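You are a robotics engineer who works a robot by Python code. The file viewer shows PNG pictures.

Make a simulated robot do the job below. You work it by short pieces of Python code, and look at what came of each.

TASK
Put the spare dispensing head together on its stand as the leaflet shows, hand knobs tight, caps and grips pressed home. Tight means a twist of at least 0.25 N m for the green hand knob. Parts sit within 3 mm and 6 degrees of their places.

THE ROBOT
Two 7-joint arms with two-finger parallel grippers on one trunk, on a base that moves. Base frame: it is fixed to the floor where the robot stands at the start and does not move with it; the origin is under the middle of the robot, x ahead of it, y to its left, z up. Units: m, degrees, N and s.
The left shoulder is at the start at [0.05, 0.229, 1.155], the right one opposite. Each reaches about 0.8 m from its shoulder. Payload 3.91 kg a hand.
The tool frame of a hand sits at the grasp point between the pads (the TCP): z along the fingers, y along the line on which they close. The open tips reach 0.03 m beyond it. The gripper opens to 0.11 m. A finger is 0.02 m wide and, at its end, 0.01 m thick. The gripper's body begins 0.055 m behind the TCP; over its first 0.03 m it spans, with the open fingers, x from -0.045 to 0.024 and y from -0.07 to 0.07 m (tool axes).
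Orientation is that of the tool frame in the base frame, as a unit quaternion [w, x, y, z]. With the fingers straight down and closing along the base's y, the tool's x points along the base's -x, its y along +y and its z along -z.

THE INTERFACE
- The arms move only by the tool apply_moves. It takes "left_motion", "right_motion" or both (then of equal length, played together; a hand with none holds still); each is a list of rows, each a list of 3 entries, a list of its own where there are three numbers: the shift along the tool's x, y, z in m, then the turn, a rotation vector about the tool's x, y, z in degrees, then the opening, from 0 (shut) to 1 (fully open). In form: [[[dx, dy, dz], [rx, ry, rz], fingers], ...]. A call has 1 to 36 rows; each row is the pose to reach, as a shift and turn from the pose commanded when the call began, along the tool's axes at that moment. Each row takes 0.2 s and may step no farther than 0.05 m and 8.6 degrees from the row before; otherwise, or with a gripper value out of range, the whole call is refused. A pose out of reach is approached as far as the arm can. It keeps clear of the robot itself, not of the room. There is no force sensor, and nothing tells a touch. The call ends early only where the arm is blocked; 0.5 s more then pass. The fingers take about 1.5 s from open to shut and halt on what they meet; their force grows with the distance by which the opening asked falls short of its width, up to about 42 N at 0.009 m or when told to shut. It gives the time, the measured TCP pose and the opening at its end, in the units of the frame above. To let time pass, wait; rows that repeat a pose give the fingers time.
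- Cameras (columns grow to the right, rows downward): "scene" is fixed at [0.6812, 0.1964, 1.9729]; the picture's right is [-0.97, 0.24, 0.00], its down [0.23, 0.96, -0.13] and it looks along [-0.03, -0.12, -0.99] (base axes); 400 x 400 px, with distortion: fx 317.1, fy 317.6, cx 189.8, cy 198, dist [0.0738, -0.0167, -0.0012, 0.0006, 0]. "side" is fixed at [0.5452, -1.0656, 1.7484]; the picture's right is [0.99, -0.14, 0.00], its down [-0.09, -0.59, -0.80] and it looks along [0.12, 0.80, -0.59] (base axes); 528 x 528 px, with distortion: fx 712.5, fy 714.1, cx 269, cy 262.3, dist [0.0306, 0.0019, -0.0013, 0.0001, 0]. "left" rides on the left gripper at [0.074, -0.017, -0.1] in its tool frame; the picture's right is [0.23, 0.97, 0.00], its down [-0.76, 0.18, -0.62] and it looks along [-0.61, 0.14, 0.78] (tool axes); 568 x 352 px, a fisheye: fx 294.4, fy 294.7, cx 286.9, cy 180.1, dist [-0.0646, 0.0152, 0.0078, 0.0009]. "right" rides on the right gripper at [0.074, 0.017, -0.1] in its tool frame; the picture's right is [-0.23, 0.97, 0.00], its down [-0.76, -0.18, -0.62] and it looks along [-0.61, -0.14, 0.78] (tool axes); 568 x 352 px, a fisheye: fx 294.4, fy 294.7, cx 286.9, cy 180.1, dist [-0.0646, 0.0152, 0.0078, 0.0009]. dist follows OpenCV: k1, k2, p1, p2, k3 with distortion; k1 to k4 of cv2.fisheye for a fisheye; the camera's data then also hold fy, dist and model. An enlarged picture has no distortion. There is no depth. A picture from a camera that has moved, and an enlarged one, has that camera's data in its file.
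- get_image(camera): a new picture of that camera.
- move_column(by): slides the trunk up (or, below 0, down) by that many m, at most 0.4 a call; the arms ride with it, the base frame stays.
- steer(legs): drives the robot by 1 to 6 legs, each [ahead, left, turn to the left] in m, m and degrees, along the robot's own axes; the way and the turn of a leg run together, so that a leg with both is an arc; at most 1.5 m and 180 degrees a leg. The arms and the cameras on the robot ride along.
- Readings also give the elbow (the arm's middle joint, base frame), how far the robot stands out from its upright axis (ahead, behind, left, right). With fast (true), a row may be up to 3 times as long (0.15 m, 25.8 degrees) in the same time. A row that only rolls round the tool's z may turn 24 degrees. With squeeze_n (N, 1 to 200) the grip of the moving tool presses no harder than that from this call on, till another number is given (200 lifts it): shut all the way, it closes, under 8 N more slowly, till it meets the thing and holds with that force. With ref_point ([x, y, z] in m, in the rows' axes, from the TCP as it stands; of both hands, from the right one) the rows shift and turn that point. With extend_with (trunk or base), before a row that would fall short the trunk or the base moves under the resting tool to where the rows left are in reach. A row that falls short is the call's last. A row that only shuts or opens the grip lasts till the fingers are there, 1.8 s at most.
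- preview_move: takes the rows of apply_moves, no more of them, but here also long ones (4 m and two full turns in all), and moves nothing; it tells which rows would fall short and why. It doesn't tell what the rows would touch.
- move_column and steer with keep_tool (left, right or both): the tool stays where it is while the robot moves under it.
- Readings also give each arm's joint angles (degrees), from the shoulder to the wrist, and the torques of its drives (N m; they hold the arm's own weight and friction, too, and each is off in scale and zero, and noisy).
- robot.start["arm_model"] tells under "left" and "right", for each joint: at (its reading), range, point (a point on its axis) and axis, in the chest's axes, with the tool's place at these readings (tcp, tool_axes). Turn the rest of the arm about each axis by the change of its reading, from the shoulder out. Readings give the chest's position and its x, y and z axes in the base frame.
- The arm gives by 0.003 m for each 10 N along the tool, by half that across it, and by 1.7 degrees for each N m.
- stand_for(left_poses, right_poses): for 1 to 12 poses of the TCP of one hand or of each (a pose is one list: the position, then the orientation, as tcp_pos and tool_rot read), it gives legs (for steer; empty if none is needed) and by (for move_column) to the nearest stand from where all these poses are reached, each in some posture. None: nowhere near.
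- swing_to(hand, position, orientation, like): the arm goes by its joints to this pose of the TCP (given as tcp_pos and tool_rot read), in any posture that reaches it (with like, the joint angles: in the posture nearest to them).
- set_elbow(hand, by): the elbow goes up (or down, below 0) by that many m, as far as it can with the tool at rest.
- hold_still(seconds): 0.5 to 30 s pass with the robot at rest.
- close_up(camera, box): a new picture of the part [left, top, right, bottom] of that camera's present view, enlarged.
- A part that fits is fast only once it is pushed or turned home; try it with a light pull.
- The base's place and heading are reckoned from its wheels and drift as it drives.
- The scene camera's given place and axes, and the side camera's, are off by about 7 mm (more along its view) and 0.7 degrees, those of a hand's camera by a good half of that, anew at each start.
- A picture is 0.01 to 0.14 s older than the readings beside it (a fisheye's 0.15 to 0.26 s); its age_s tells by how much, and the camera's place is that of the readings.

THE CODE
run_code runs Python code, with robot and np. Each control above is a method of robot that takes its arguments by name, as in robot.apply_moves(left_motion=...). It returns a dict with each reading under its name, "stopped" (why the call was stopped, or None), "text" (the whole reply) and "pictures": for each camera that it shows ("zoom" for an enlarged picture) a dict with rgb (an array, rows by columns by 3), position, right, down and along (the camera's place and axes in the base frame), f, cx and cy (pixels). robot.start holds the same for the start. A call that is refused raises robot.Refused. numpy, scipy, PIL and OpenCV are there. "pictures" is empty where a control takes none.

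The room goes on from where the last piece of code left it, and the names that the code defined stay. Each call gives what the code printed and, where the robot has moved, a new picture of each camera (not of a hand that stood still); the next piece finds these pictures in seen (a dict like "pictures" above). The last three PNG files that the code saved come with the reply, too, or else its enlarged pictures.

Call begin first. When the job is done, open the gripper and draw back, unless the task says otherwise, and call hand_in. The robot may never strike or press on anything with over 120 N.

Request:
begin()

```text
The code runs in /workdir/runs/start0.
t: 0.0
left_tcp_pos: [0.2856, 0.2072, 1.1788]
left_tool_rot: [0.0, -0.001, 1.0, 0.0]
left_gripper_width: 0.1099
left_joint angles: [-13.1, 130.9, 49.6, 124.8, -40.4, 88.6, -122.8]
left_joint torques: [6.12, 4.63, 3.09, -4.26, -0.05, -0.06, 0.05]
left_elbow: [0.1124, 0.4525, 1.3623]
right_tcp_pos: [0.3496, -0.0394, 1.1254]
right_tool_rot: [0.001, 0.0, 1.0, -0.001]
right_gripper_width: 0.1101
right_joint angles: [102.2, 21.7, -72.6, 108.5, -71.6, 106.5, -88.8]
right_joint torques: [12.33, -0.56, 7.35, -1.33, -0.13, -0.14, -0.04]
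right_elbow: [0.3363, -0.3253, 1.221]
trunk travel left (down, up): [-0.375, 0.128]
robot x, y, heading: [-0.0004, 0.0009, -0.0]
stands out: [0.406, 0.295, 0.524, 0.387]
chest position: [-0.0001, -0.0002, 1.1546]
chest axes: [[1.0, 0.0, 0.0], [0.0, 1.0, 0.0], [0.0, 0.0, 1.0]]
at 0 s; pictures: scene, right, left, side
```

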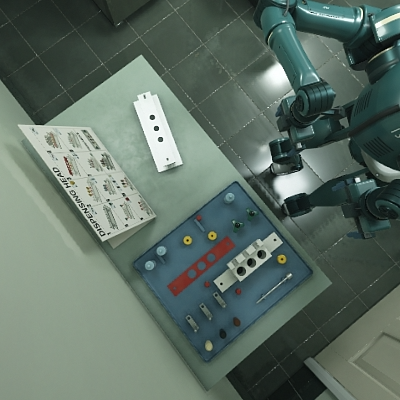

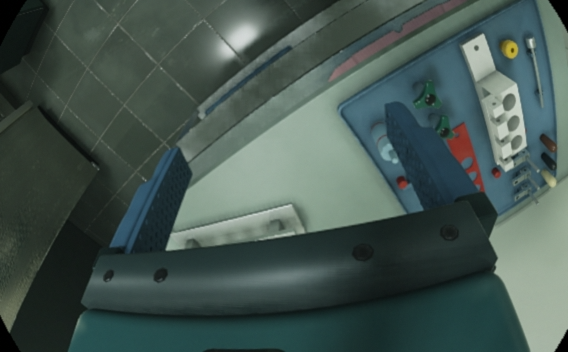

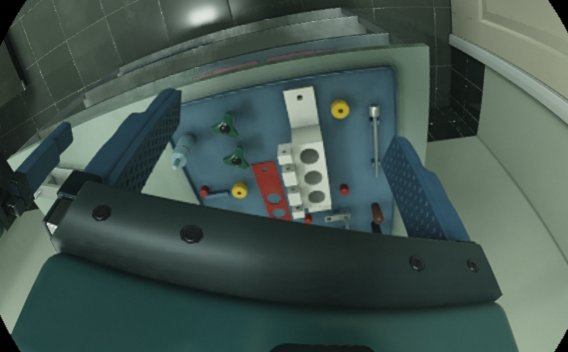

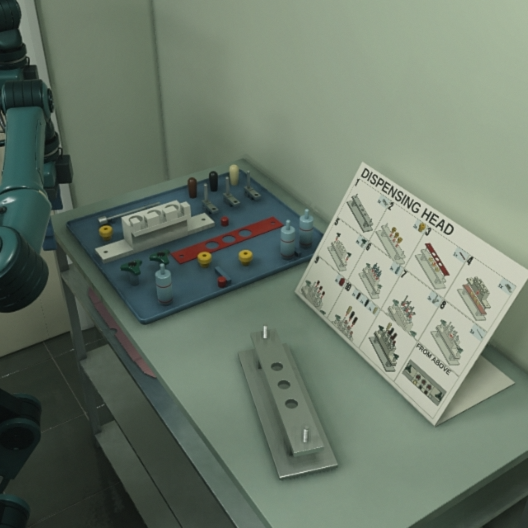

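```python
import os,time
from PIL import Image
print(os.getcwd())
print(robot.start.keys())
print(robot.start['pictures']['side'].keys())
r=robot.close_up(camera='side',box=[290,155,528,430])
print(r['text'])
print({k:v for k,v in r['pictures']['zoom'].items() if k!='rgb'}, r['pictures']['zoom']['rgb'].shape)
r=robot.close_up(camera='scene',box=[15,115,165,255])
r=robot.close_up(camera='scene',box=[125,175,320,370])
print(robot.start['arm_model'])
```

```text
/workdir/runs/start0
dict_keys(['stopped', 'text', 't', 'left_tcp_pos', 'left_tool_rot', 'left_gripper_width', 'left_joint angles', 'left_joint torques', 'left_elbow', 'right_tcp_pos', 'right_tool_rot', 'right_gripper_width', 'right_joint angles', 'right_joint torques', 'right_elbow', 'trunk travel left (down, up)', 'robot x, y, heading', 'stands out', 'chest position', 'chest axes', 'pictures', 'arm_model'])
dict_keys(['position', 'right', 'down', 'along', 'f', 'cx', 'cy', 'fy', 'dist', 'model', 'age_s', 'rgb'])
1.93 times; it has an f, cx and cy of its own
{'position': array([ 0.5452, -1.0656,  1.7484]), 'right': array([ 0.9897, -0.1431,  0.    ]), 'down': array([-0.0851, -0.5884, -0.8041]), 'along': array([ 0.1151,  0.7958, -0.5945]), 'f': 1372.7, 'cx': 8.3, 'cy': 205.9, 'age_s': 0.089} (528, 528, 3)
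{'left': {'at': [-13.06, 130.92, 49.58, 124.82, -40.44, 88.57, -122.8], 'range': [[-66.0, 170.0], [-23.0, 147.0], [-147.0, 147.0], [2.0, 144.0], [-164.0, 164.0], [-115.0, 115.0], [-172.0, 172.0]], 'point': [[0.05, 0.1646, 0.0], [0.05, 0.229, 0.0], [0.0638, 0.2993, 0.0593], [0.1111, 0.4533, 0.2061], [0.1742, 0.3792, 0.2189], [0.2845, 0.2077, 0.2139], [0.2844, 0.2077, 0.1589]], 'axis': [[0.0, -1.0, 0.0], [0.9741, 0.0, -0.2259], [-0.148, -0.7556, -0.6381], [0.6309, 0.4247, -0.6493], [-0.5407, 0.8408, 0.0246], [0.8411, 0.5409, -0.001], [0.0007, 0.0008, 1.0]], 'slides': [False, False, False, False, False, False, False], 'tcp': [0.2843, 0.2076, 0.0239], 'tool_axes': [[-1.0, 0.0009, 0.0007], [0.0009, 1.0, -0.0008], [-0.0007, -0.0008, -1.0]]}, 'right': {'at': [102.18, 21.74, -72.62, 108.47, -71.63, 106.55, -88.78], 'range': [[-66.0, 170.0], [-23.0, 147.0], [-147.0, 147.0], [2.0, 144.0], [-164.0, 164.0], [-115.0, 115.0], [-172.0, 172.0]], 'point': [[0.05, -0.1646, 0.0], [0.05, -0.229, 0.0], [0.1344, -0.2634, 0.0182], [0.3371, -0.3261, 0.0681], [0.3542, -0.2355, 0.1016], [0.3502, -0.04, 0.1598], [0.3502, -0.04, 0.1048]], 'axis': [[0.0, -1.0, 0.0], [0.2111, 0.0, -0.9775], [0.908, -0.3704, 0.1961], [-0.3096, -0.2774, 0.9095], [-0.0197, 0.9582, 0.2856], [-0.9998, -0.0206, -0.0001], [0.0001, 0.0007, -1.0]], 'slides': [False, False, False, False, False, False, False], 'tcp': [0.3502, -0.0399, -0.0302], 'tool_axes': [[-1.0, 0.0008, -0.0001], [0.0008, 1.0, 0.0007], [0.0001, 0.0007, -1.0]]}}
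at 0 s; pictures: 002_zoom.png, 003_zoom.png, 004_zoom.png
```

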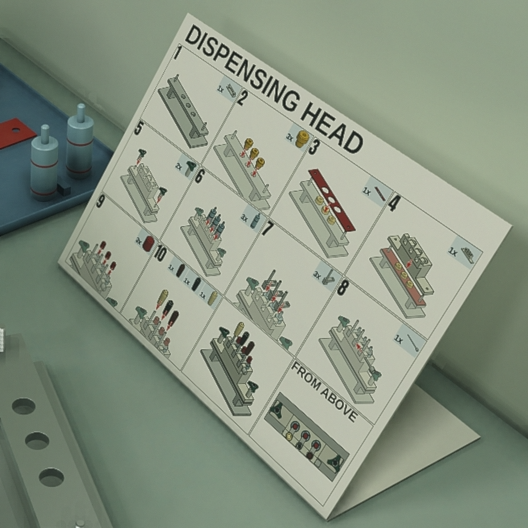

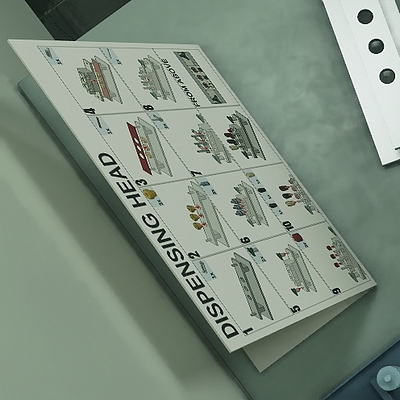

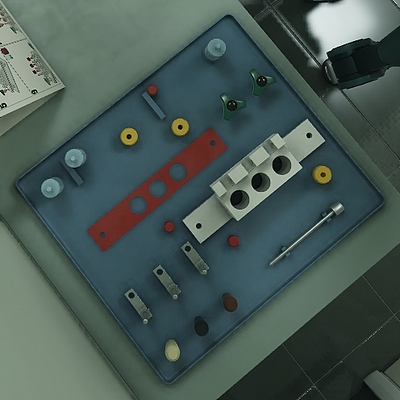

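```python
import cv2
def zoom(cam,box):
    return robot.close_up(camera=cam,box=[int(b) for b in box])['pictures']['zoom']
def proj(c,P):
    P=np.atleast_2d(P)-c['position']
    x=P@c['right'];y=P@c['down'];z=P@c['along']
    fy=c.get('fy',c['f']); m=c.get('model'); d=c.get('dist')
    a=x/z;b=y/z
    if d is not None and len(d)==4:
        r=np.hypot(x,y); th=np.arctan2(r,z)
        td=th*(1+d[0]*th**2+d[1]*th**4+d[2]*th**6+d[3]*th**8)
        a=x/np.maximum(r,1e-12)*td;b=y/np.maximum(r,1e-12)*td
    elif d is not None:
        r2=a*a+b*b;k=1+d[0]*r2+d[1]*r2**2+d[4]*r2**3
        a,b=a*k+2*d[2]*a*b+d[3]*(r2+2*a*a), b*k+d[2]*(r2+2*b*b)+2*d[3]*a*b
    return np.stack([c['cx']+c['f']*a,c['cy']+fy*b],-1)
def ray(c,uv):
    uv=np.array(uv,float).reshape(-1,1,2)
    K=np.array([[c['f'],0,c['cx']],[0,c.get('fy',c['f']),c['cy']],[0,0,1.]])
    d=c.get('dist')
    if d is not None and len(d)==4: p=cv2.fisheye.undistortPoints(uv,K,np.array(d,float))
    elif d is not None: p=cv2.undistortPoints(uv,K,np.array(d,float))
    else: p=cv2.undistortPoints(uv,K,np.zeros(5))
    p=p.reshape(-1,2)
    v=p[:,:1]*c['right']+p[:,1:]*c['down']+c['along']
    return v/np.linalg.norm(v,axis=1,keepdims=True)
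def onz(c,uv,z):
    v=ray(c,uv); t=(z-c['position'][2])/v[:,2]
    return np.squeeze(c['position']+v*t[:,None])
def tri(obs):
    A=np.zeros((3,3));b=np.zeros(3)
    rs=[]
    for c,uv in obs:
        v=ray(c,uv)[0];M=np.eye(3)-np.outer(v,v);A+=M;b+=M@c['position'];rs.append((M,c['position']))
    P=np.linalg.solve(A,b)
    return P,[round(float(np.linalg.norm(M@(P-p))),4) for M,p in rs]
np.set_printoptions(precision=4,suppress=True,linewidth=150)
S0=robot.start['pictures']
print(S0['side']['model'],S0['left']['model'],S0['left']['dist'])
L={}
for n,a,b in [('TL',(363,162),(102,241)),('TR',(529,270),(18,124)),('BL',(294,292),(156,216)),('BR',(435,425),(92,127))]:
    L[n],e=tri([(S0['side'],a),(S0['scene'],b)]);print(n,L[n],e)
for n,a,b in [('stand',(283,384),(156,128)),('standc',(338,466),(151,92)),('tray',(143,323),(236,181)),('yellow',(105,230),(282,259)),('yel2',(204,257),(212,236))]:
    print(n,tri([(S0['side'],a),(S0['scene'],b)]))
tiles=[]
for y in range(150,430,70):
    for x in range(288,528,76):
        x=min(x,440);tiles.append(zoom('side',[x,y,x+88,y+88]))
def rectify(cams,O,U,V,W,H):
    uu,vv=np.meshgrid((np.arange(W)+.5)/W,(np.arange(H)+.5)/H)
    P=O+uu.reshape(-1,1)*U+vv.reshape(-1,1)*V
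    out=np.zeros((H,W,3),np.uint8)
    for c in cams:
        p=proj(c,P).reshape(H,W,2).astype(np.float32)
        h,w=c['rgb'].shape[:2]
        m=(p[...,0]>1)&(p[...,0]<w-2)&(p[...,1]>1)&(p[...,1]<h-2)&(((P-c['position'])@c['along']).reshape(H,W)>0)
        im=cv2.remap(c['rgb'],p[...,0],p[...,1],cv2.INTER_CUBIC)
        out[m]=im[m]
    return out
im=rectify(tiles,L['TL'],L['TR']-L['TL'],L['BL']-L['TL'],1600,1200)
Image.fromarray(im).save('leaf.png')
```

```text
radial fisheye [-0.0646  0.0152  0.0078  0.0009]
TL [0.9143 0.1441 1.0716] [0.0068, 0.0068]
TR [ 1.08   -0.2397  1.0741] [0.0042, 0.0042]
BL [0.7738 0.086  0.8048] [0.0086, 0.0086]
BR [ 0.9417 -0.301   0.8033] [0.0005, 0.0005]
stand (array([ 0.699 , -0.2212,  0.8563]), [0.0074, 0.0074])
standc (array([ 0.7232, -0.3779,  0.8306]), [0.0298, 0.0298])
tray (array([0.4566, 0.0284, 0.8064]), [0.0066, 0.0066])
yellow (array([0.3741, 0.3397, 0.8289]), [0.0075, 0.0075])
yel2 (array([0.5931, 0.2049, 0.8279]), [0.0082, 0.0082])
at 0 s; pictures: leaf.png
```

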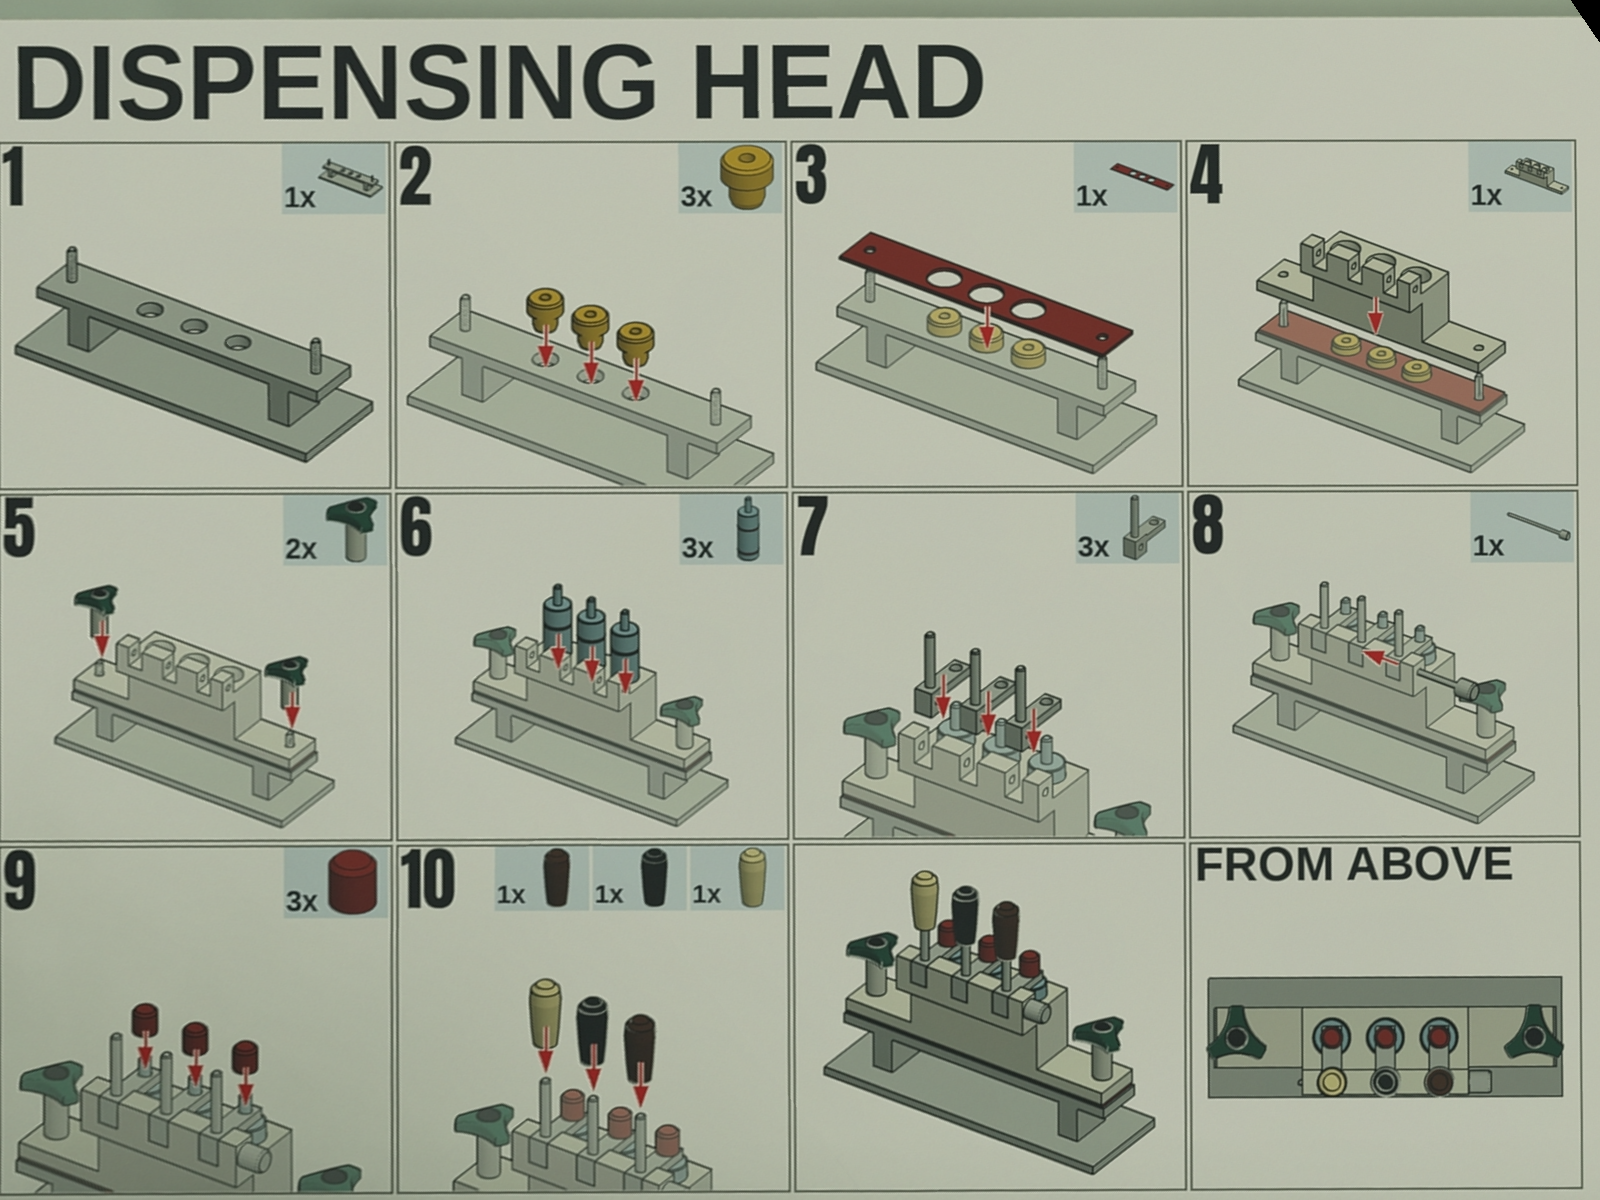

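```python
def mosaic(cam,box,step=None,scale=5):
    # undistorted mosaic of enlarged tiles
    c=S0[cam]; H0,W0=c['rgb'].shape[:2]
    sz=W0//6+1
    ts=[]
    for y in range(box[1],box[3],sz-8):
        for x in range(box[0],box[2],sz-8):
            xx=min(x,W0-sz);yy=min(y,H0-sz)
            ts.append(zoom(cam,[xx,yy,xx+sz,yy+sz]))
    return merge(ts,c,box,scale)
def merge(ts,c,box,scale):
    W=int((box[2]-box[0])*scale);H=int((box[3]-box[1])*scale)
    v=dict(position=c['position'],right=c['right'],down=c['down'],along=c['along'],f=c['f']*scale,cx=(c['cx']-box[0])*scale,cy=(c['cy']-box[1])*scale)
    O=c['position']+c['along']+c['right']*(-v['cx']-.5)/v['f']+c['down']*(-v['cy']-.5)/v['f']
    v['rgb']=rectify(ts,O,c['right']*W/v['f'],c['down']*H/v['f'],W,H)
    return v
side_tray=mosaic('side',[60,150,330,330],scale=6)
Image.fromarray(side_tray['rgb']).save('a.png')
scene_tray=mosaic('scene',[128,178,318,365],scale=6)
Image.fromarray(scene_tray['rgb']).save('b.png')
side_stand=mosaic('side',[225,315,355,485],scale=6)
Image.fromarray(side_stand['rgb']).save('c.png')
scene_stand=mosaic('scene',[125,82,192,180],scale=6)
```

```text
at 0 s; pictures: a.png, b.png, c.png
```

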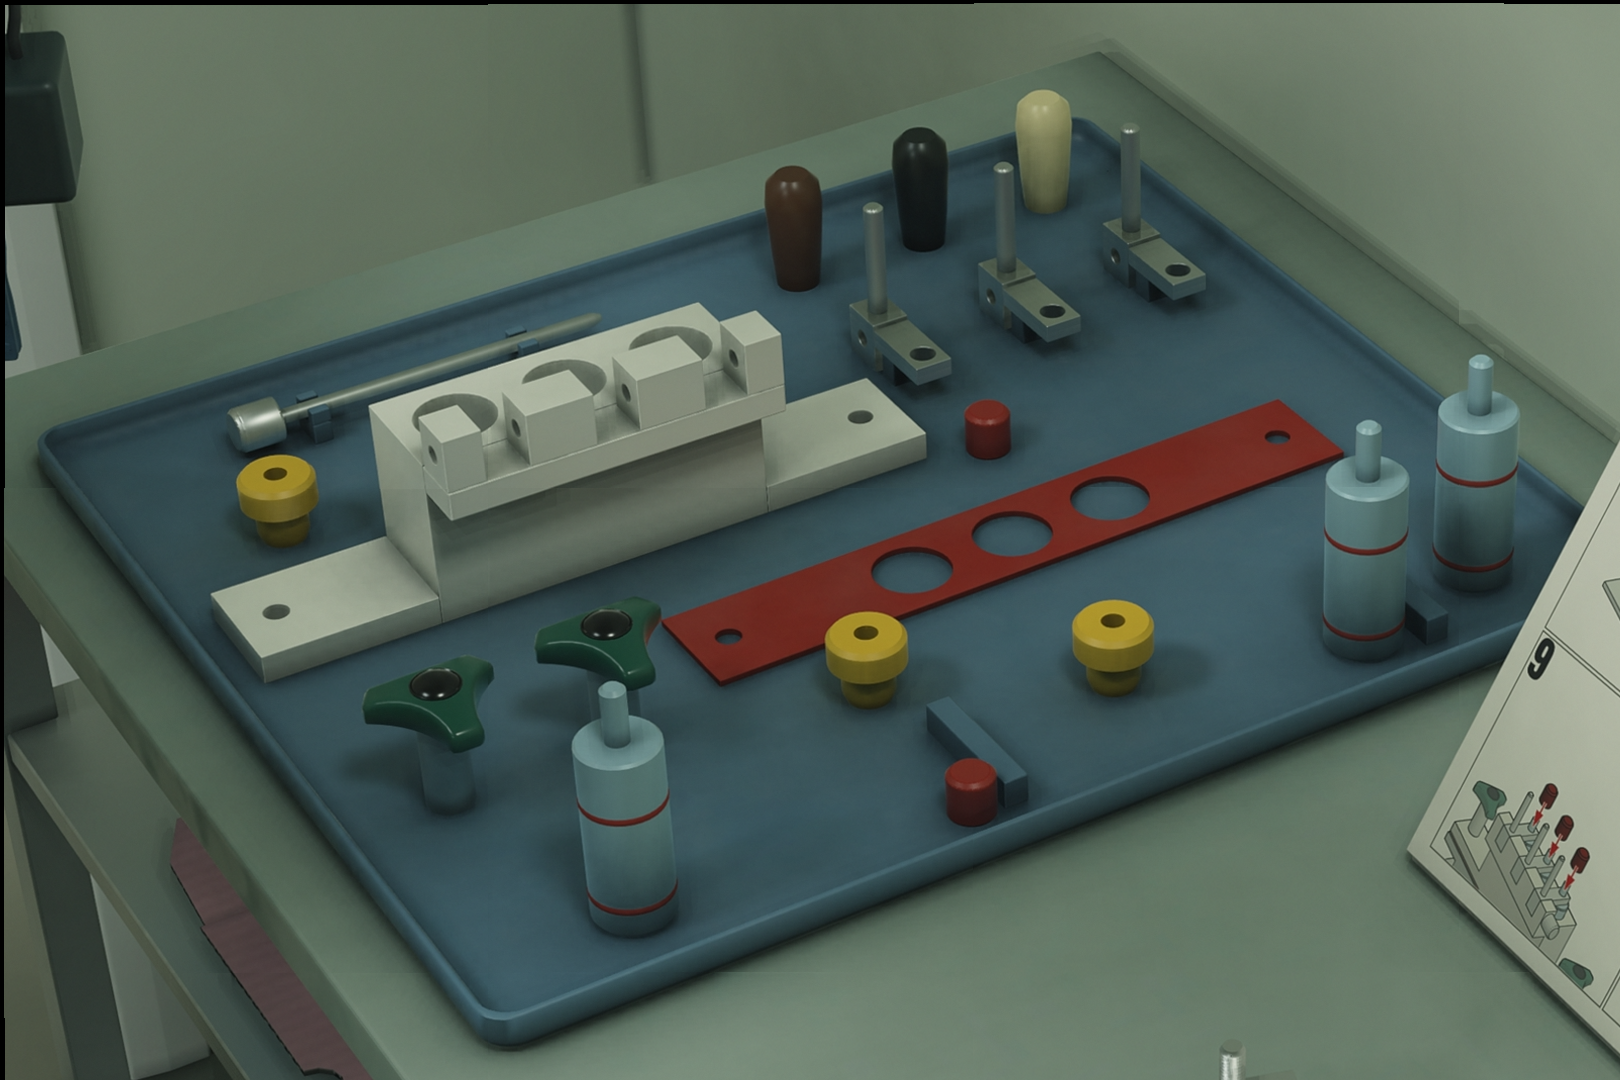

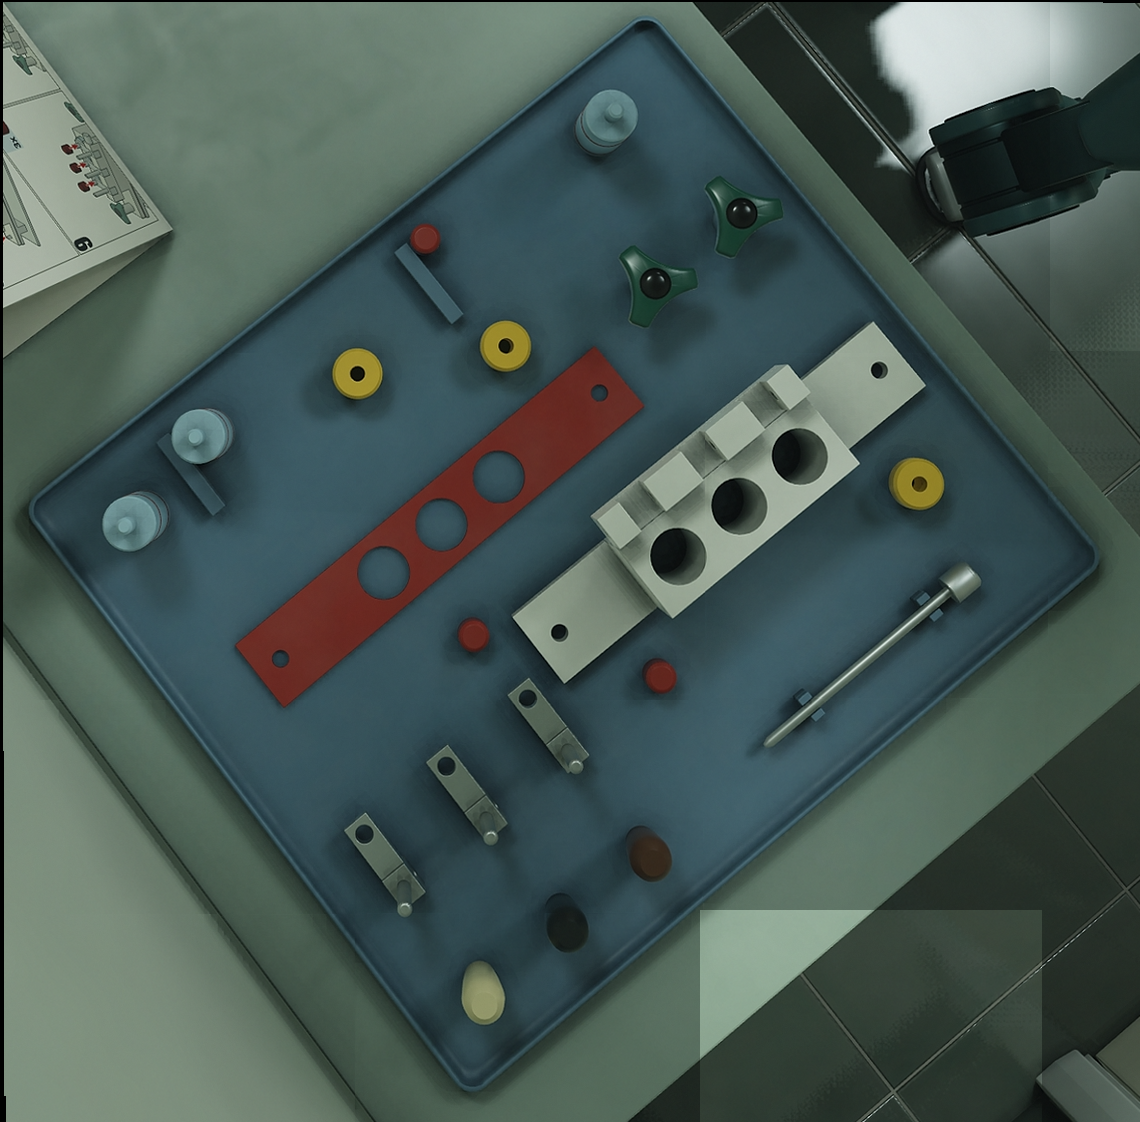

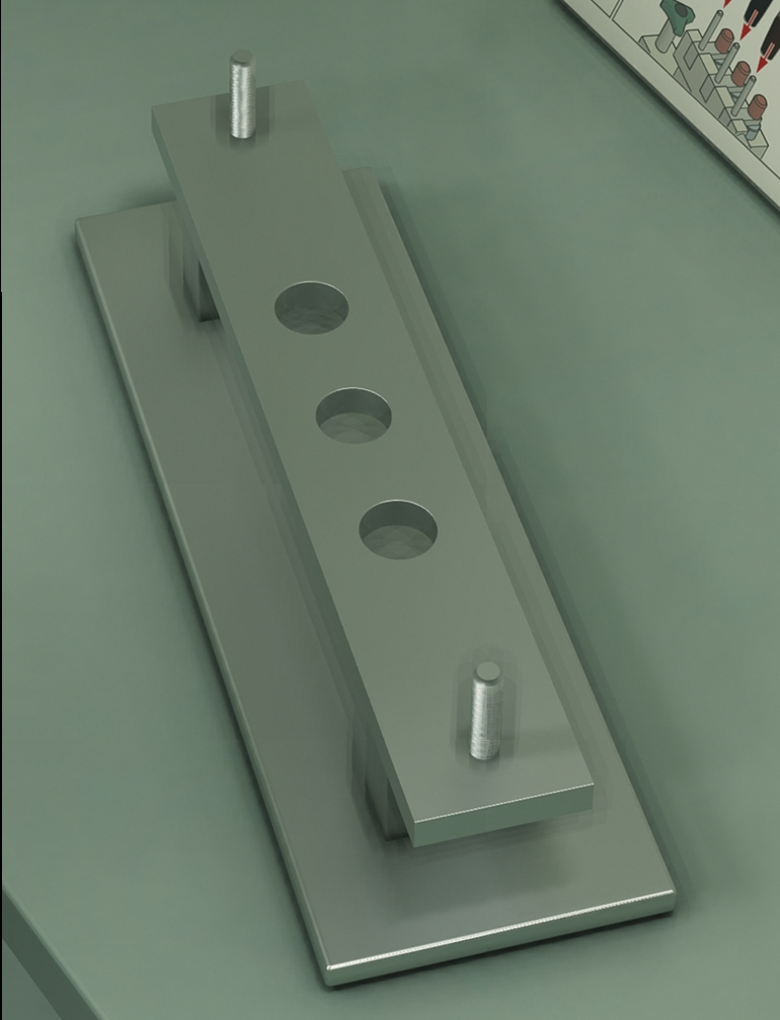

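```python
Image.fromarray(scene_stand['rgb']).resize((804,1176),Image.LANCZOS).save('a.png')
F={'gh1':((728,636),(599,393)),'gh2':((1277,437),(280,658)),'bh1':((275,611),(879,370)),'bh2':((860,417),(559,632)),
'n1':((275,474),(919,484)),'n2':((866,633),(506,346)),'n3':((1113,621),(357,373)),
'p1':((611,688),(615,111)),'p2':((1368,427),(195,436)),'p3':((1481,361),(124,524)),
'k1':((435,682),(742,213)),'k2':((606,622),(655,284)),
'l1h':((922,353),(527,698)),'l2h':((1052,311),(446,766)),'l3h':((1177,270),(364,834)),
'l1t':((873,207),(575,766)),'l2t':((1003,167),(490,837)),'l3t':((1130,128),(404,909)),
'c1':((970,772),(425,238)),'c2':((988,412),(473,635)),
'g1':((793,174),(651,862)),'g2':((919,135),(567,932)),'g3':((1043,97),(484,1002)),
'bb1':((454,413),(799,456)),'bb2':((563,379),(739,506)),'bb3':((670,346),(678,556)),
'pintip':((600,317),(765,746))}
for k,(a,b) in F.items(): print(k,*tri([(side_tray,a),(scene_tray,b)]))
for p in [(140,55),(331,282),(208,390),(35,122)]: print(p,onz(S0['scene'],p,0.80))
r=robot.close_up(camera='scene',box=[220,0,400,250])
Image.fromarray(r['pictures']['zoom']['rgb']).resize((800,800),Image.LANCZOS).save('b.png')
r=robot.close_up(camera='side',box=[0,200,328,528])
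Image.fromarray(r['pictures']['zoom']['rgb']).save('c.png')
```

```text
gh1 [0.543  0.2452 0.8066] [0.0074, 0.0074]
gh2 [0.767  0.3521 0.8063] [0.0074, 0.0074]
bh1 [0.3763 0.2711 0.8159] [0.0075, 0.0075]
bh2 [0.6021 0.3752 0.8154] [0.0075, 0.0075]
n1 [0.3755 0.3401 0.8319] [0.0072, 0.0072]
n2 [0.593  0.2043 0.8324] [0.0072, 0.0072]
n3 [0.6831 0.199  0.8328] [0.0071, 0.0071]
p1 [0.5046 0.0896 0.9008] [0.0077, 0.0077]
p2 [0.7785 0.2115 0.9011] [0.0068, 0.0068]
p3 [0.8272 0.2491 0.9016] [0.0069, 0.0069]
k1 [0.4408 0.1613 0.8571] [0.0072, 0.0072]
k2 [0.5009 0.1896 0.8568] [0.0074, 0.0074]
l1h [0.63  0.406 0.824] [0.0076, 0.0076]
l2h [0.6855 0.4323 0.8232] [0.0075, 0.0075]
l3h [0.7409 0.4582 0.8229] [0.0077, 0.0077]
l1t [0.6151 0.4388 0.8741] [0.0075, 0.0075]
l2t [0.6703 0.4647 0.8738] [0.0076, 0.0076]
l3t [0.7258 0.4907 0.8734] [0.0076, 0.0076]
c1 [0.624  0.1299 0.8221] [0.0072, 0.0072]
c2 [0.6524 0.3641 0.8205] [0.0073, 0.0073]
g1 [0.5853 0.5039 0.8547] [0.0075, 0.0075]
g2 [0.6404 0.5293 0.855 ] [0.0079, 0.0079]
g3 [0.6953 0.5543 0.8556] [0.0074, 0.0074]
bb1 [0.449  0.3033 0.8768] [0.0076, 0.0076]
bb2 [0.4895 0.3223 0.8764] [0.0074, 0.0074]
bb3 [0.5303 0.3411 0.876 ] [0.0073, 0.0073]
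pintip [0.5006 0.4673 0.8143] [0.0071, 0.0071]
(140, 55) [ 0.7022 -0.5413  0.8   ]
(331, 282) [0.2298 0.4583 0.8   ]
(208, 390) [0.74   0.7002 0.8   ]
(35, 122) [ 1.1454 -0.3689  0.8   ]
at 0 s; pictures: a.png, b.png, c.png
```

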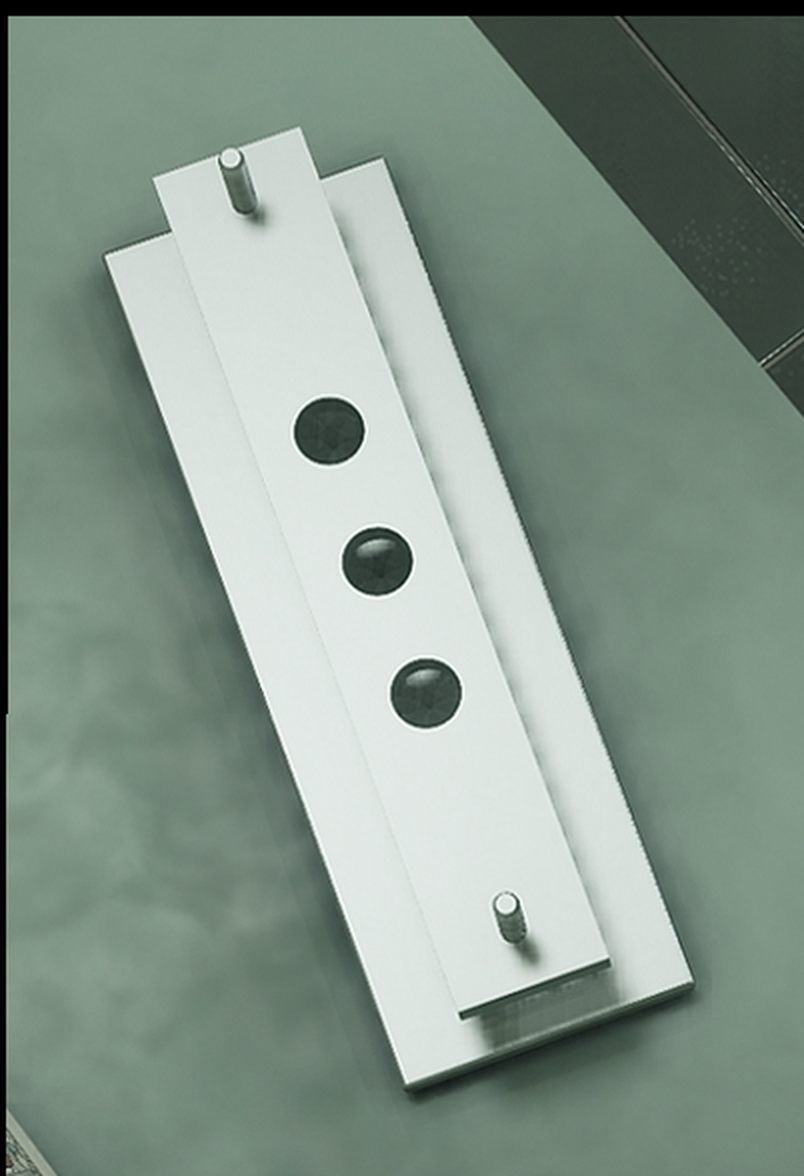

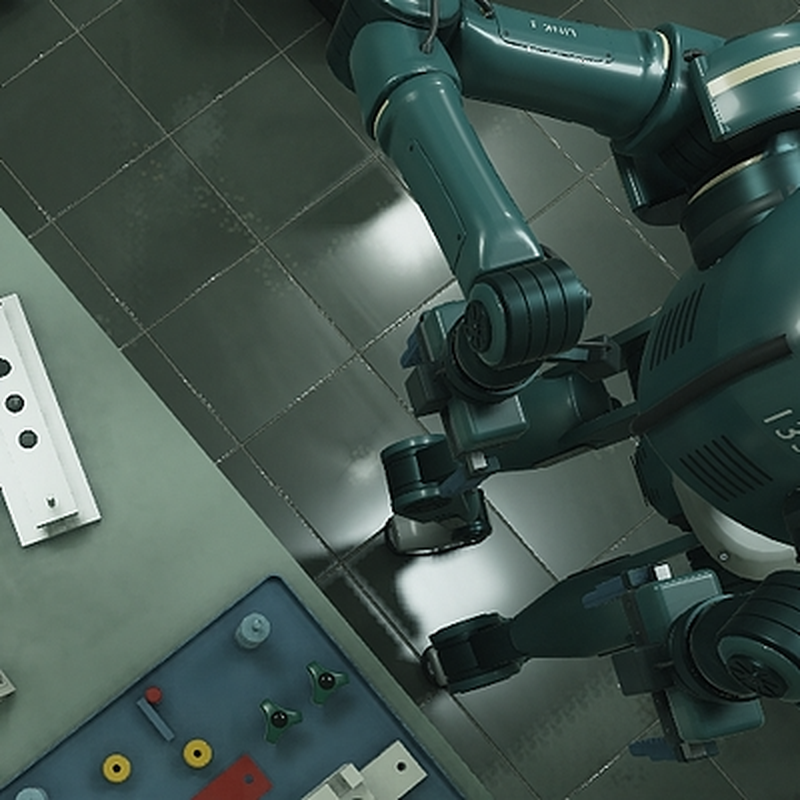

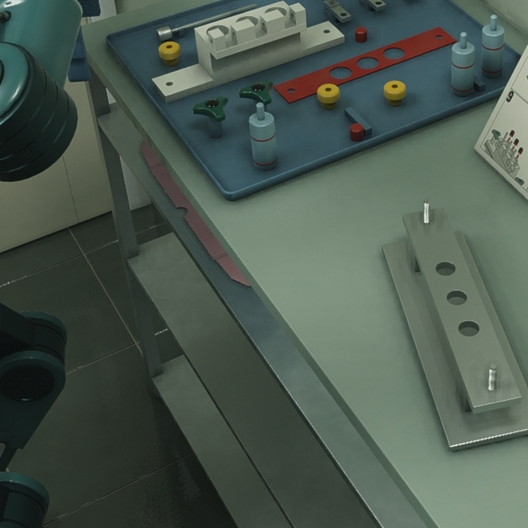

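```python
for n,p in [('Lwheel front',(424,665)),('Lw a',(440,625)),('Lw b',(445,692)),('Rw a',(385,470)),('Rw b',(385,440)),('Rw c',(388,540)),('Rw d',(485,540))]:
    uv=(150+p[0]/3.2,p[1]/3.2)
    print(n,[onz(S0['scene'],uv,z) for z in (0.05,0.2)])
for p in [(305,360),(345,400),(400,285)]: print('door',onz(S0['scene'],p,0.0))
m=mosaic('scene',[240,0,400,260],scale=4)
Image.fromarray(np.clip((m['rgb']/255.)**0.6*255,0,255).astype(np.uint8)).save('a.png')
r=robot.close_up(camera='right',box=[0,0,352,352])
Image.fromarray(r['pictures']['zoom']['rgb']).save('b.png')
print({k:v for k,v in r['pictures']['zoom'].items() if k!='rgb'}, r['pictures']['zoom']['rgb'].shape)
print({k:v for k,v in S0['right'].items() if k!='rgb'})
print({k:v for k,v in robot.start.items() if k not in('pictures','arm_model','text')})
print([x for x in dir(robot) if not x.startswith('_')])
```

```text
Lwheel front [array([0.0916, 0.1447, 0.05  ]), array([0.1376, 0.1488, 0.2   ])]
Lw a [array([0.0418, 0.0784, 0.05  ]), array([0.0917, 0.0876, 0.2   ])]
Lw b [array([0.0676, 0.203 , 0.05  ]), array([0.1155, 0.2025, 0.2   ])]
Rw a [array([ 0.0626, -0.2381,  0.05  ]), array([ 0.1108, -0.2042,  0.2   ])]
Rw b [array([ 0.047 , -0.2957,  0.05  ]), array([ 0.0965, -0.2573,  0.2   ])]
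Rw c [array([ 0.0931, -0.1036,  0.05  ]), array([ 0.139 , -0.0802,  0.2   ])]
Rw d [array([-0.0851, -0.0595,  0.05  ]), array([-0.0253, -0.0395,  0.2   ])]
door [ 0.1984  1.0167 -0.    ]
door [0.0451 1.2614 0.    ]
door [-0.4577  0.7402  0.    ]
{'position': array([ 0.2768, -0.022 ,  1.225 ]), 'right': array([0.2269, 0.974 , 0.0006]), 'down': array([ 0.7605, -0.1777,  0.6245]), 'along': array([ 0.6083, -0.1412, -0.781 ]), 'f': 132.5, 'cx': 283.8, 'cy': 283.8, 'age_s': 0.209} (568, 568, 3)
{'position': array([ 0.2768, -0.022 ,  1.225 ]), 'right': array([0.2269, 0.974 , 0.0006]), 'down': array([ 0.7605, -0.1777,  0.6245]), 'along': array([ 0.6083, -0.1412, -0.781 ]), 'f': 294.4, 'cx': 286.9, 'cy': 180.1, 'fy': 294.7, 'dist': array([-0.0646,  0.0152,  0.0078,  0.0009]), 'model': 'fisheye', 'age_s': 0.209}
{'stopped': None, 't': 0.0, 'left_tcp_pos': [0.2856, 0.2072, 1.1788], 'left_tool_rot': [0.0, -0.001, 1.0, 0.0], 'left_gripper_width': 0.1099, 'left_joint angles': [-13.1, 130.9, 49.6, 124.8, -40.4, 88.6, -122.8], 'left_joint torques': [6.12, 4.63, 3.09, -4.26, -0.05, -0.06, 0.05], 'left_elbow': [0.1124, 0.4525, 1.3623], 'right_tcp_pos': [0.3496, -0.0394, 1.1254], 'right_tool_rot': [0.001, 0.0, 1.0, -0.001], 'right_gripper_width': 0.1101, 'right_joint angles': [102.2, 21.7, -72.6, 108.5, -71.6, 106.5, -88.8], 'right_joint torques': [12.33, -0.56, 7.35, -1.33, -0.13, -0.14, -0.04], 'right_elbow': [0.3363, -0.3253, 1.221], 'trunk travel left (down, up)': [-0.375, 0.128], 'robot x, y, heading': [-0.0004, 0.0009, -0.0], 'stands out': [0.406, 0.295, 0.524, 0.387], 'chest position': [-0.0001, -0.0002, 1.1546], 'chest axes': [[1.0, 0.0, 0.0], [0.0, 1.0, 0.0], [0.0, 0.0, 1.0]]}
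['Refused', 'start']
at 0 s; pictures: a.png, b.png
```

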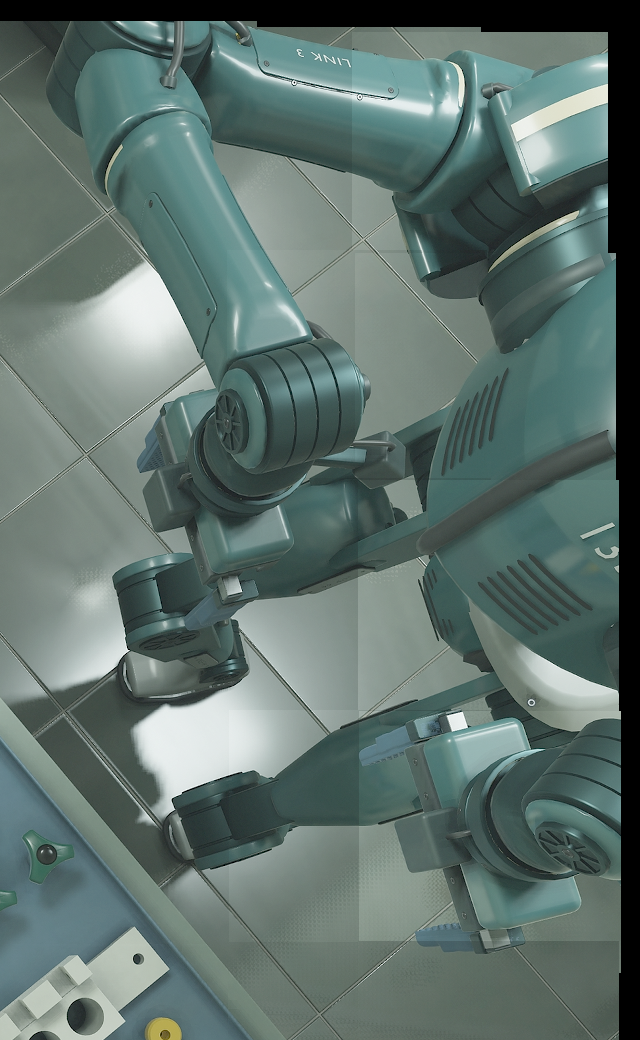

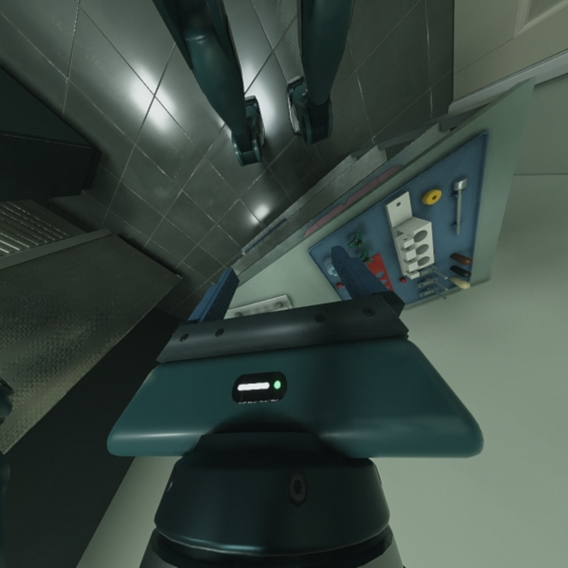

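```python
from scipy.spatial.transform import Rotation as Rot
from scipy.optimize import least_squares
AM=robot.start['arm_model']
def rv(v): return cv2.Rodrigues(np.array(v,float))[0]
def Rz(d): return rv([0,0,np.radians(d)])
def fk(h,q,full=False):
    m=AM[h];R=np.eye(3);t=np.zeros(3);pts=[];axs=[]
    for i in range(7):
        a=np.array(m['axis'][i]);a=a/np.linalg.norm(a);p=np.array(m['point'][i])
        pts.append(R@p+t);axs.append(R@a)
        Ri=rv(a*np.radians(q[i]-m['at'][i]))
        t=R@(p-Ri@p)+t;R=R@Ri
    P=R@np.array(m['tcp'])+t;T=R@np.array(m['tool_axes']).T
    return (P,T,np.array(pts),np.array(axs)) if full else (P,T)
def ik(h,P,T,q0,margin=4,it=60):
    rg=np.array(AM[h]['range']);q=np.array(q0,float)
    for k in range(it):
        p,R,pts,axs=fk(h,q,True)
        e=np.r_[P-p,0.3*cv2.Rodrigues(T@R.T)[0].ravel()]
        if np.linalg.norm(e)<3e-4:break
        J=np.vstack([np.cross(axs,p-pts).T,0.3*axs.T])
        dq=np.degrees(J.T@np.linalg.solve(J@J.T+1e-4*np.eye(6),e))
        dq*=min(1,15/np.abs(dq).max())
        q=np.clip(q+dq,rg[:,0]+margin,rg[:,1]-margin)
    return q,np.linalg.norm(e)
DOWN=np.diag([-1.,1,-1])
def down(yaw,tilt=0): # yaw 0: camera towards -x ; tilt>0 fingers point away from the camera side
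    return Rz(yaw)@DOWN@rv([0,-np.radians(tilt),0])
print(down(0,20))
for h in ('left','right'):
    print(fk(h,robot.start[h+'_joint angles']))
    print(fk(h,[0,0,0,0,0,0,0],True)[2])
# radial reach with fingers down
for az in (-60,-30,0,30,60):
    out=[]
    for z in (-0.33,-0.2):
        best=0;q=[60,60,-40,60,-40,80,-90]
        for r_ in np.arange(0.35,0.66,0.01):
            P=np.array([0.05+r_*np.cos(np.radians(az)),0.229+r_*np.sin(np.radians(az)),z])
            q2,e=ik('left',P,down(az),q)
            if e<1e-3: best=r_;q=q2
        out.append((round(best,2),np.round(q)))
    print(az,out)
```

```text
[[-0.9397  0.      0.342 ]
 [ 0.      1.      0.    ]
 [-0.342   0.     -0.9397]]
(array([0.2842, 0.2076, 0.0239]), array([[-1.    ,  0.0008, -0.0019],
       [ 0.0008,  1.    , -0.0013],
       [ 0.0019, -0.0014, -1.    ]]))
[[ 0.05    0.1646  0.    ]
 [ 0.05    0.229   0.    ]
 [ 0.0501  0.229  -0.093 ]
 [ 0.0701  0.229  -0.31  ]
 [ 0.0501  0.229  -0.4061]
 [ 0.0501  0.229  -0.6101]
 [ 0.0502  0.229  -0.6651]]
(array([ 0.3499, -0.0395, -0.0301]), array([[-1.    , -0.0009,  0.0002],
       [-0.0009,  1.    ,  0.0016],
       [-0.0002,  0.0016, -1.    ]]))
[[ 0.05   -0.1646  0.    ]
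 [ 0.05   -0.229   0.    ]
 [ 0.05   -0.229  -0.0929]
 [ 0.07   -0.229  -0.31  ]
 [ 0.05   -0.229  -0.406 ]
 [ 0.0501 -0.229  -0.61  ]
 [ 0.0501 -0.229  -0.665 ]]
-60 [(np.float64(0.48), array([  59.,  -18.,  -89.,   78., -121.,   94., -145.])), (np.float64(0.47), array([  77.,  -18.,  -83.,   87., -103.,  100., -137.]))]
-30 [(np.float64(0.58), array([  70.,  -13.,  -77.,   33., -115.,   83., -164.])), (np.float64(0.6), array([  85.,  -16.,  -76.,   30., -106.,   93., -166.]))]
0 [(np.float64(0.58), array([  71.,   15.,  -70.,   33., -112.,   82., -164.])), (np.float64(0.6), array([  84.,   14.,  -69.,   30., -110.,   94., -166.]))]
30 [(np.float64(0.58), array([  65.,   43.,  -60.,   33., -110.,   82., -164.])), (np.float64(0.6), array([  80.,   43.,  -59.,   30., -114.,   95., -166.]))]
60 [(np.float64(0.58), array([  46.,   71.,  -52.,   33.,  -93.,   77., -163.])), (np.float64(0.6), array([  66.,   72.,  -41.,   30., -116.,   96., -166.]))]
at 0 s; pictures: none, as the robot has not moved
```

```python
TH=np.radians(25.3);EV=np.array([np.cos(TH),np.sin(TH),0]);EU=np.array([-np.sin(TH),np.cos(TH),0])
def vu(P): P=np.array(P);return np.array([P[:2]@EV[:2],P[:2]@EU[:2]])
zr=[zoom('right',[0,0,352,352]),zoom('right',[0,0,200,200]),zoom('right',[100,0,300,200])]
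def topview(cams,cx,cy,z,size,n=900,yaw=0):
    ex=Rz(yaw)[:,0];ey=Rz(yaw)[:,1]
    O=np.array([cx,cy,z])+ex*size/2+ey*size/2
    return rectify(cams,O,-ey*size,-ex*size,n,n)
im=topview(zr[:1],0.2,-0.4,0,3.0)
im=np.clip((im/255.)**0.6*255,0,255).astype(np.uint8)
for k in np.arange(-2,2.1,0.5):
    cv2.line(im,(0,int((1.7-k)*300)),(900,int((1.7-k)*300)),(255,255,0),1);cv2.putText(im,'x%.1f'%k,(2,int((1.7-k)*300)),0,0.5,(255,255,0))
    cv2.line(im,(int((1.1-k)*300),0),(int((1.1-k)*300),900),(255,255,0),1);cv2.putText(im,'y%.1f'%k,(int((1.1-k)*300),15),0,0.5,(255,255,0))
Image.fromarray(im).save('a.png')
print(onz(S0['scene'],(115,25),0))
```

```text
[ 0.8304 -1.2809  0.    ]
at 0 s; pictures: a.png
```

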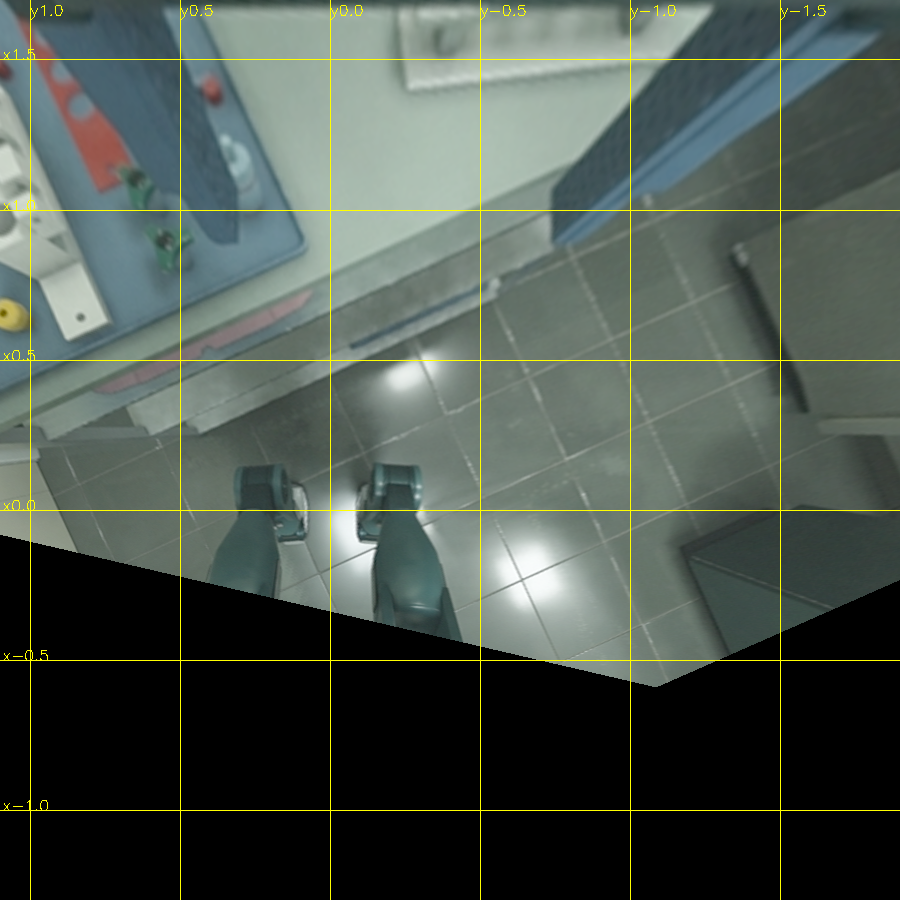

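```python
ST=dict(robot.start)
def upd(r,show=False):
    global ST
    ST={k:v for k,v in r.items() if k!='pictures'} if 'left_tcp_pos' in r else ST
    if r.get('stopped'): print('STOPPED',r['stopped'])
    if show: print(r['text'])
    return r
r=upd(robot.steer(legs=[[0,0,-15]]))
d=Rz(15)@np.array([0.2185,-0.2285,0])
r=upd(robot.steer(legs=[[d[0],d[1],0]]),True)
print(list(r['pictures'].keys()))
```

```text
t: 3.8
left_tcp_pos: [0.5376, -0.1036, 1.1778]
left_tool_rot: [0.0, 0.135, 0.991, 0.001]
left_gripper_width: 0.1099
left_joint angles: [-13.1, 130.9, 49.6, 124.8, -40.4, 88.6, -122.8]
left_joint torques: [6.28, 4.28, 3.08, -4.09, -0.02, -0.03, 0.06]
left_elbow: [0.4351, 0.1766, 1.3607]
right_tcp_pos: [0.5353, -0.3586, 1.1248]
right_tool_rot: [0.0, 0.135, 0.991, -0.001]
right_gripper_width: 0.1101
right_joint angles: [102.2, 21.7, -72.6, 108.5, -71.6, 106.6, -88.8]
right_joint torques: [12.52, -0.72, 7.21, -1.41, -0.12, -0.09, -0.05]
right_elbow: [0.4459, -0.6302, 1.2208]
trunk travel left (down, up): [-0.375, 0.128]
robot x, y, heading: [0.2082, -0.229, -15.4]
stands out: [0.407, 0.295, 0.523, 0.388]
chest position: [0.2079, -0.2278, 1.1547]
chest axes: [[0.9638, -0.2666, -0.0003], [0.2666, 0.9638, 0.0001], [0.0002, -0.0001, 1.0]]
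[]
at 4 s; pictures: scene, right, left, side
```

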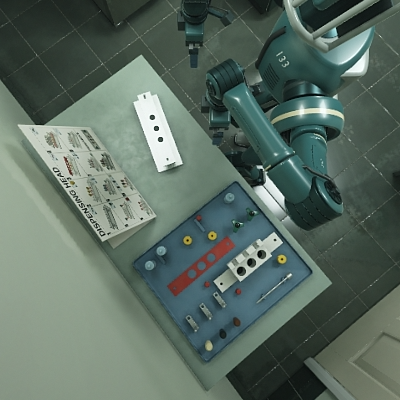

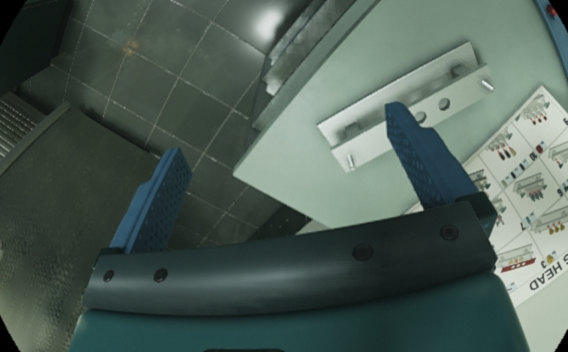

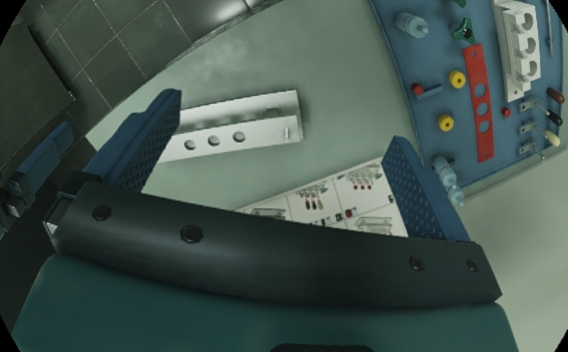

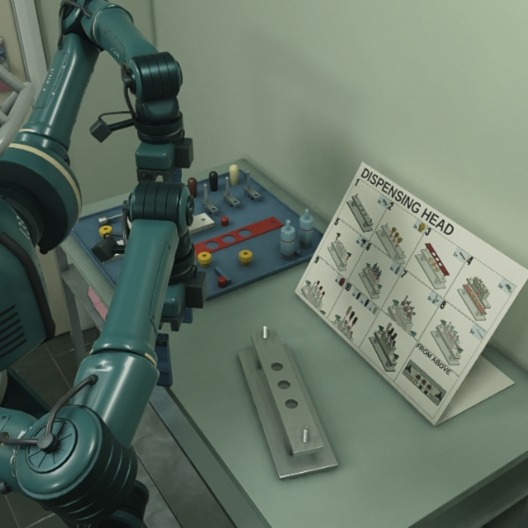

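```python
z1=zoom('left',[108,0,460,352]);z2=zoom('right',[108,0,460,352])
print({k:v for k,v in z1.items() if k!='rgb'})
g=lambda im,ga=0.6:np.clip((im/255.)**ga*255,0,255).astype(np.uint8)
z3=zoom('left',[0,0,568,352]);z4=zoom('right',[0,0,568,352])
print(z3['f'],z3['rgb'].shape)
Image.fromarray(g(np.vstack([np.hstack([z1['rgb'],z2['rgb']]),np.hstack([z3['rgb'],z4['rgb']])]))).save('a.png')
z5=zoom('scene',[190,60,340,210])
Image.fromarray(g(z5['rgb'])).resize((800,800),Image.LANCZOS).save('b.png')
```

```text
{'position': array([ 0.4628, -0.0991,  1.2784]), 'right': array([ 0.0428,  0.999 , -0.0009]), 'down': array([ 0.7818, -0.0329,  0.6227]), 'along': array([ 0.622 , -0.0272, -0.7825]), 'f': 330.2, 'cx': 290.5, 'cy': 293.3, 'age_s': 0.178}
132.5 (568, 568, 3)
at 4 s; pictures: a.png, b.png
```

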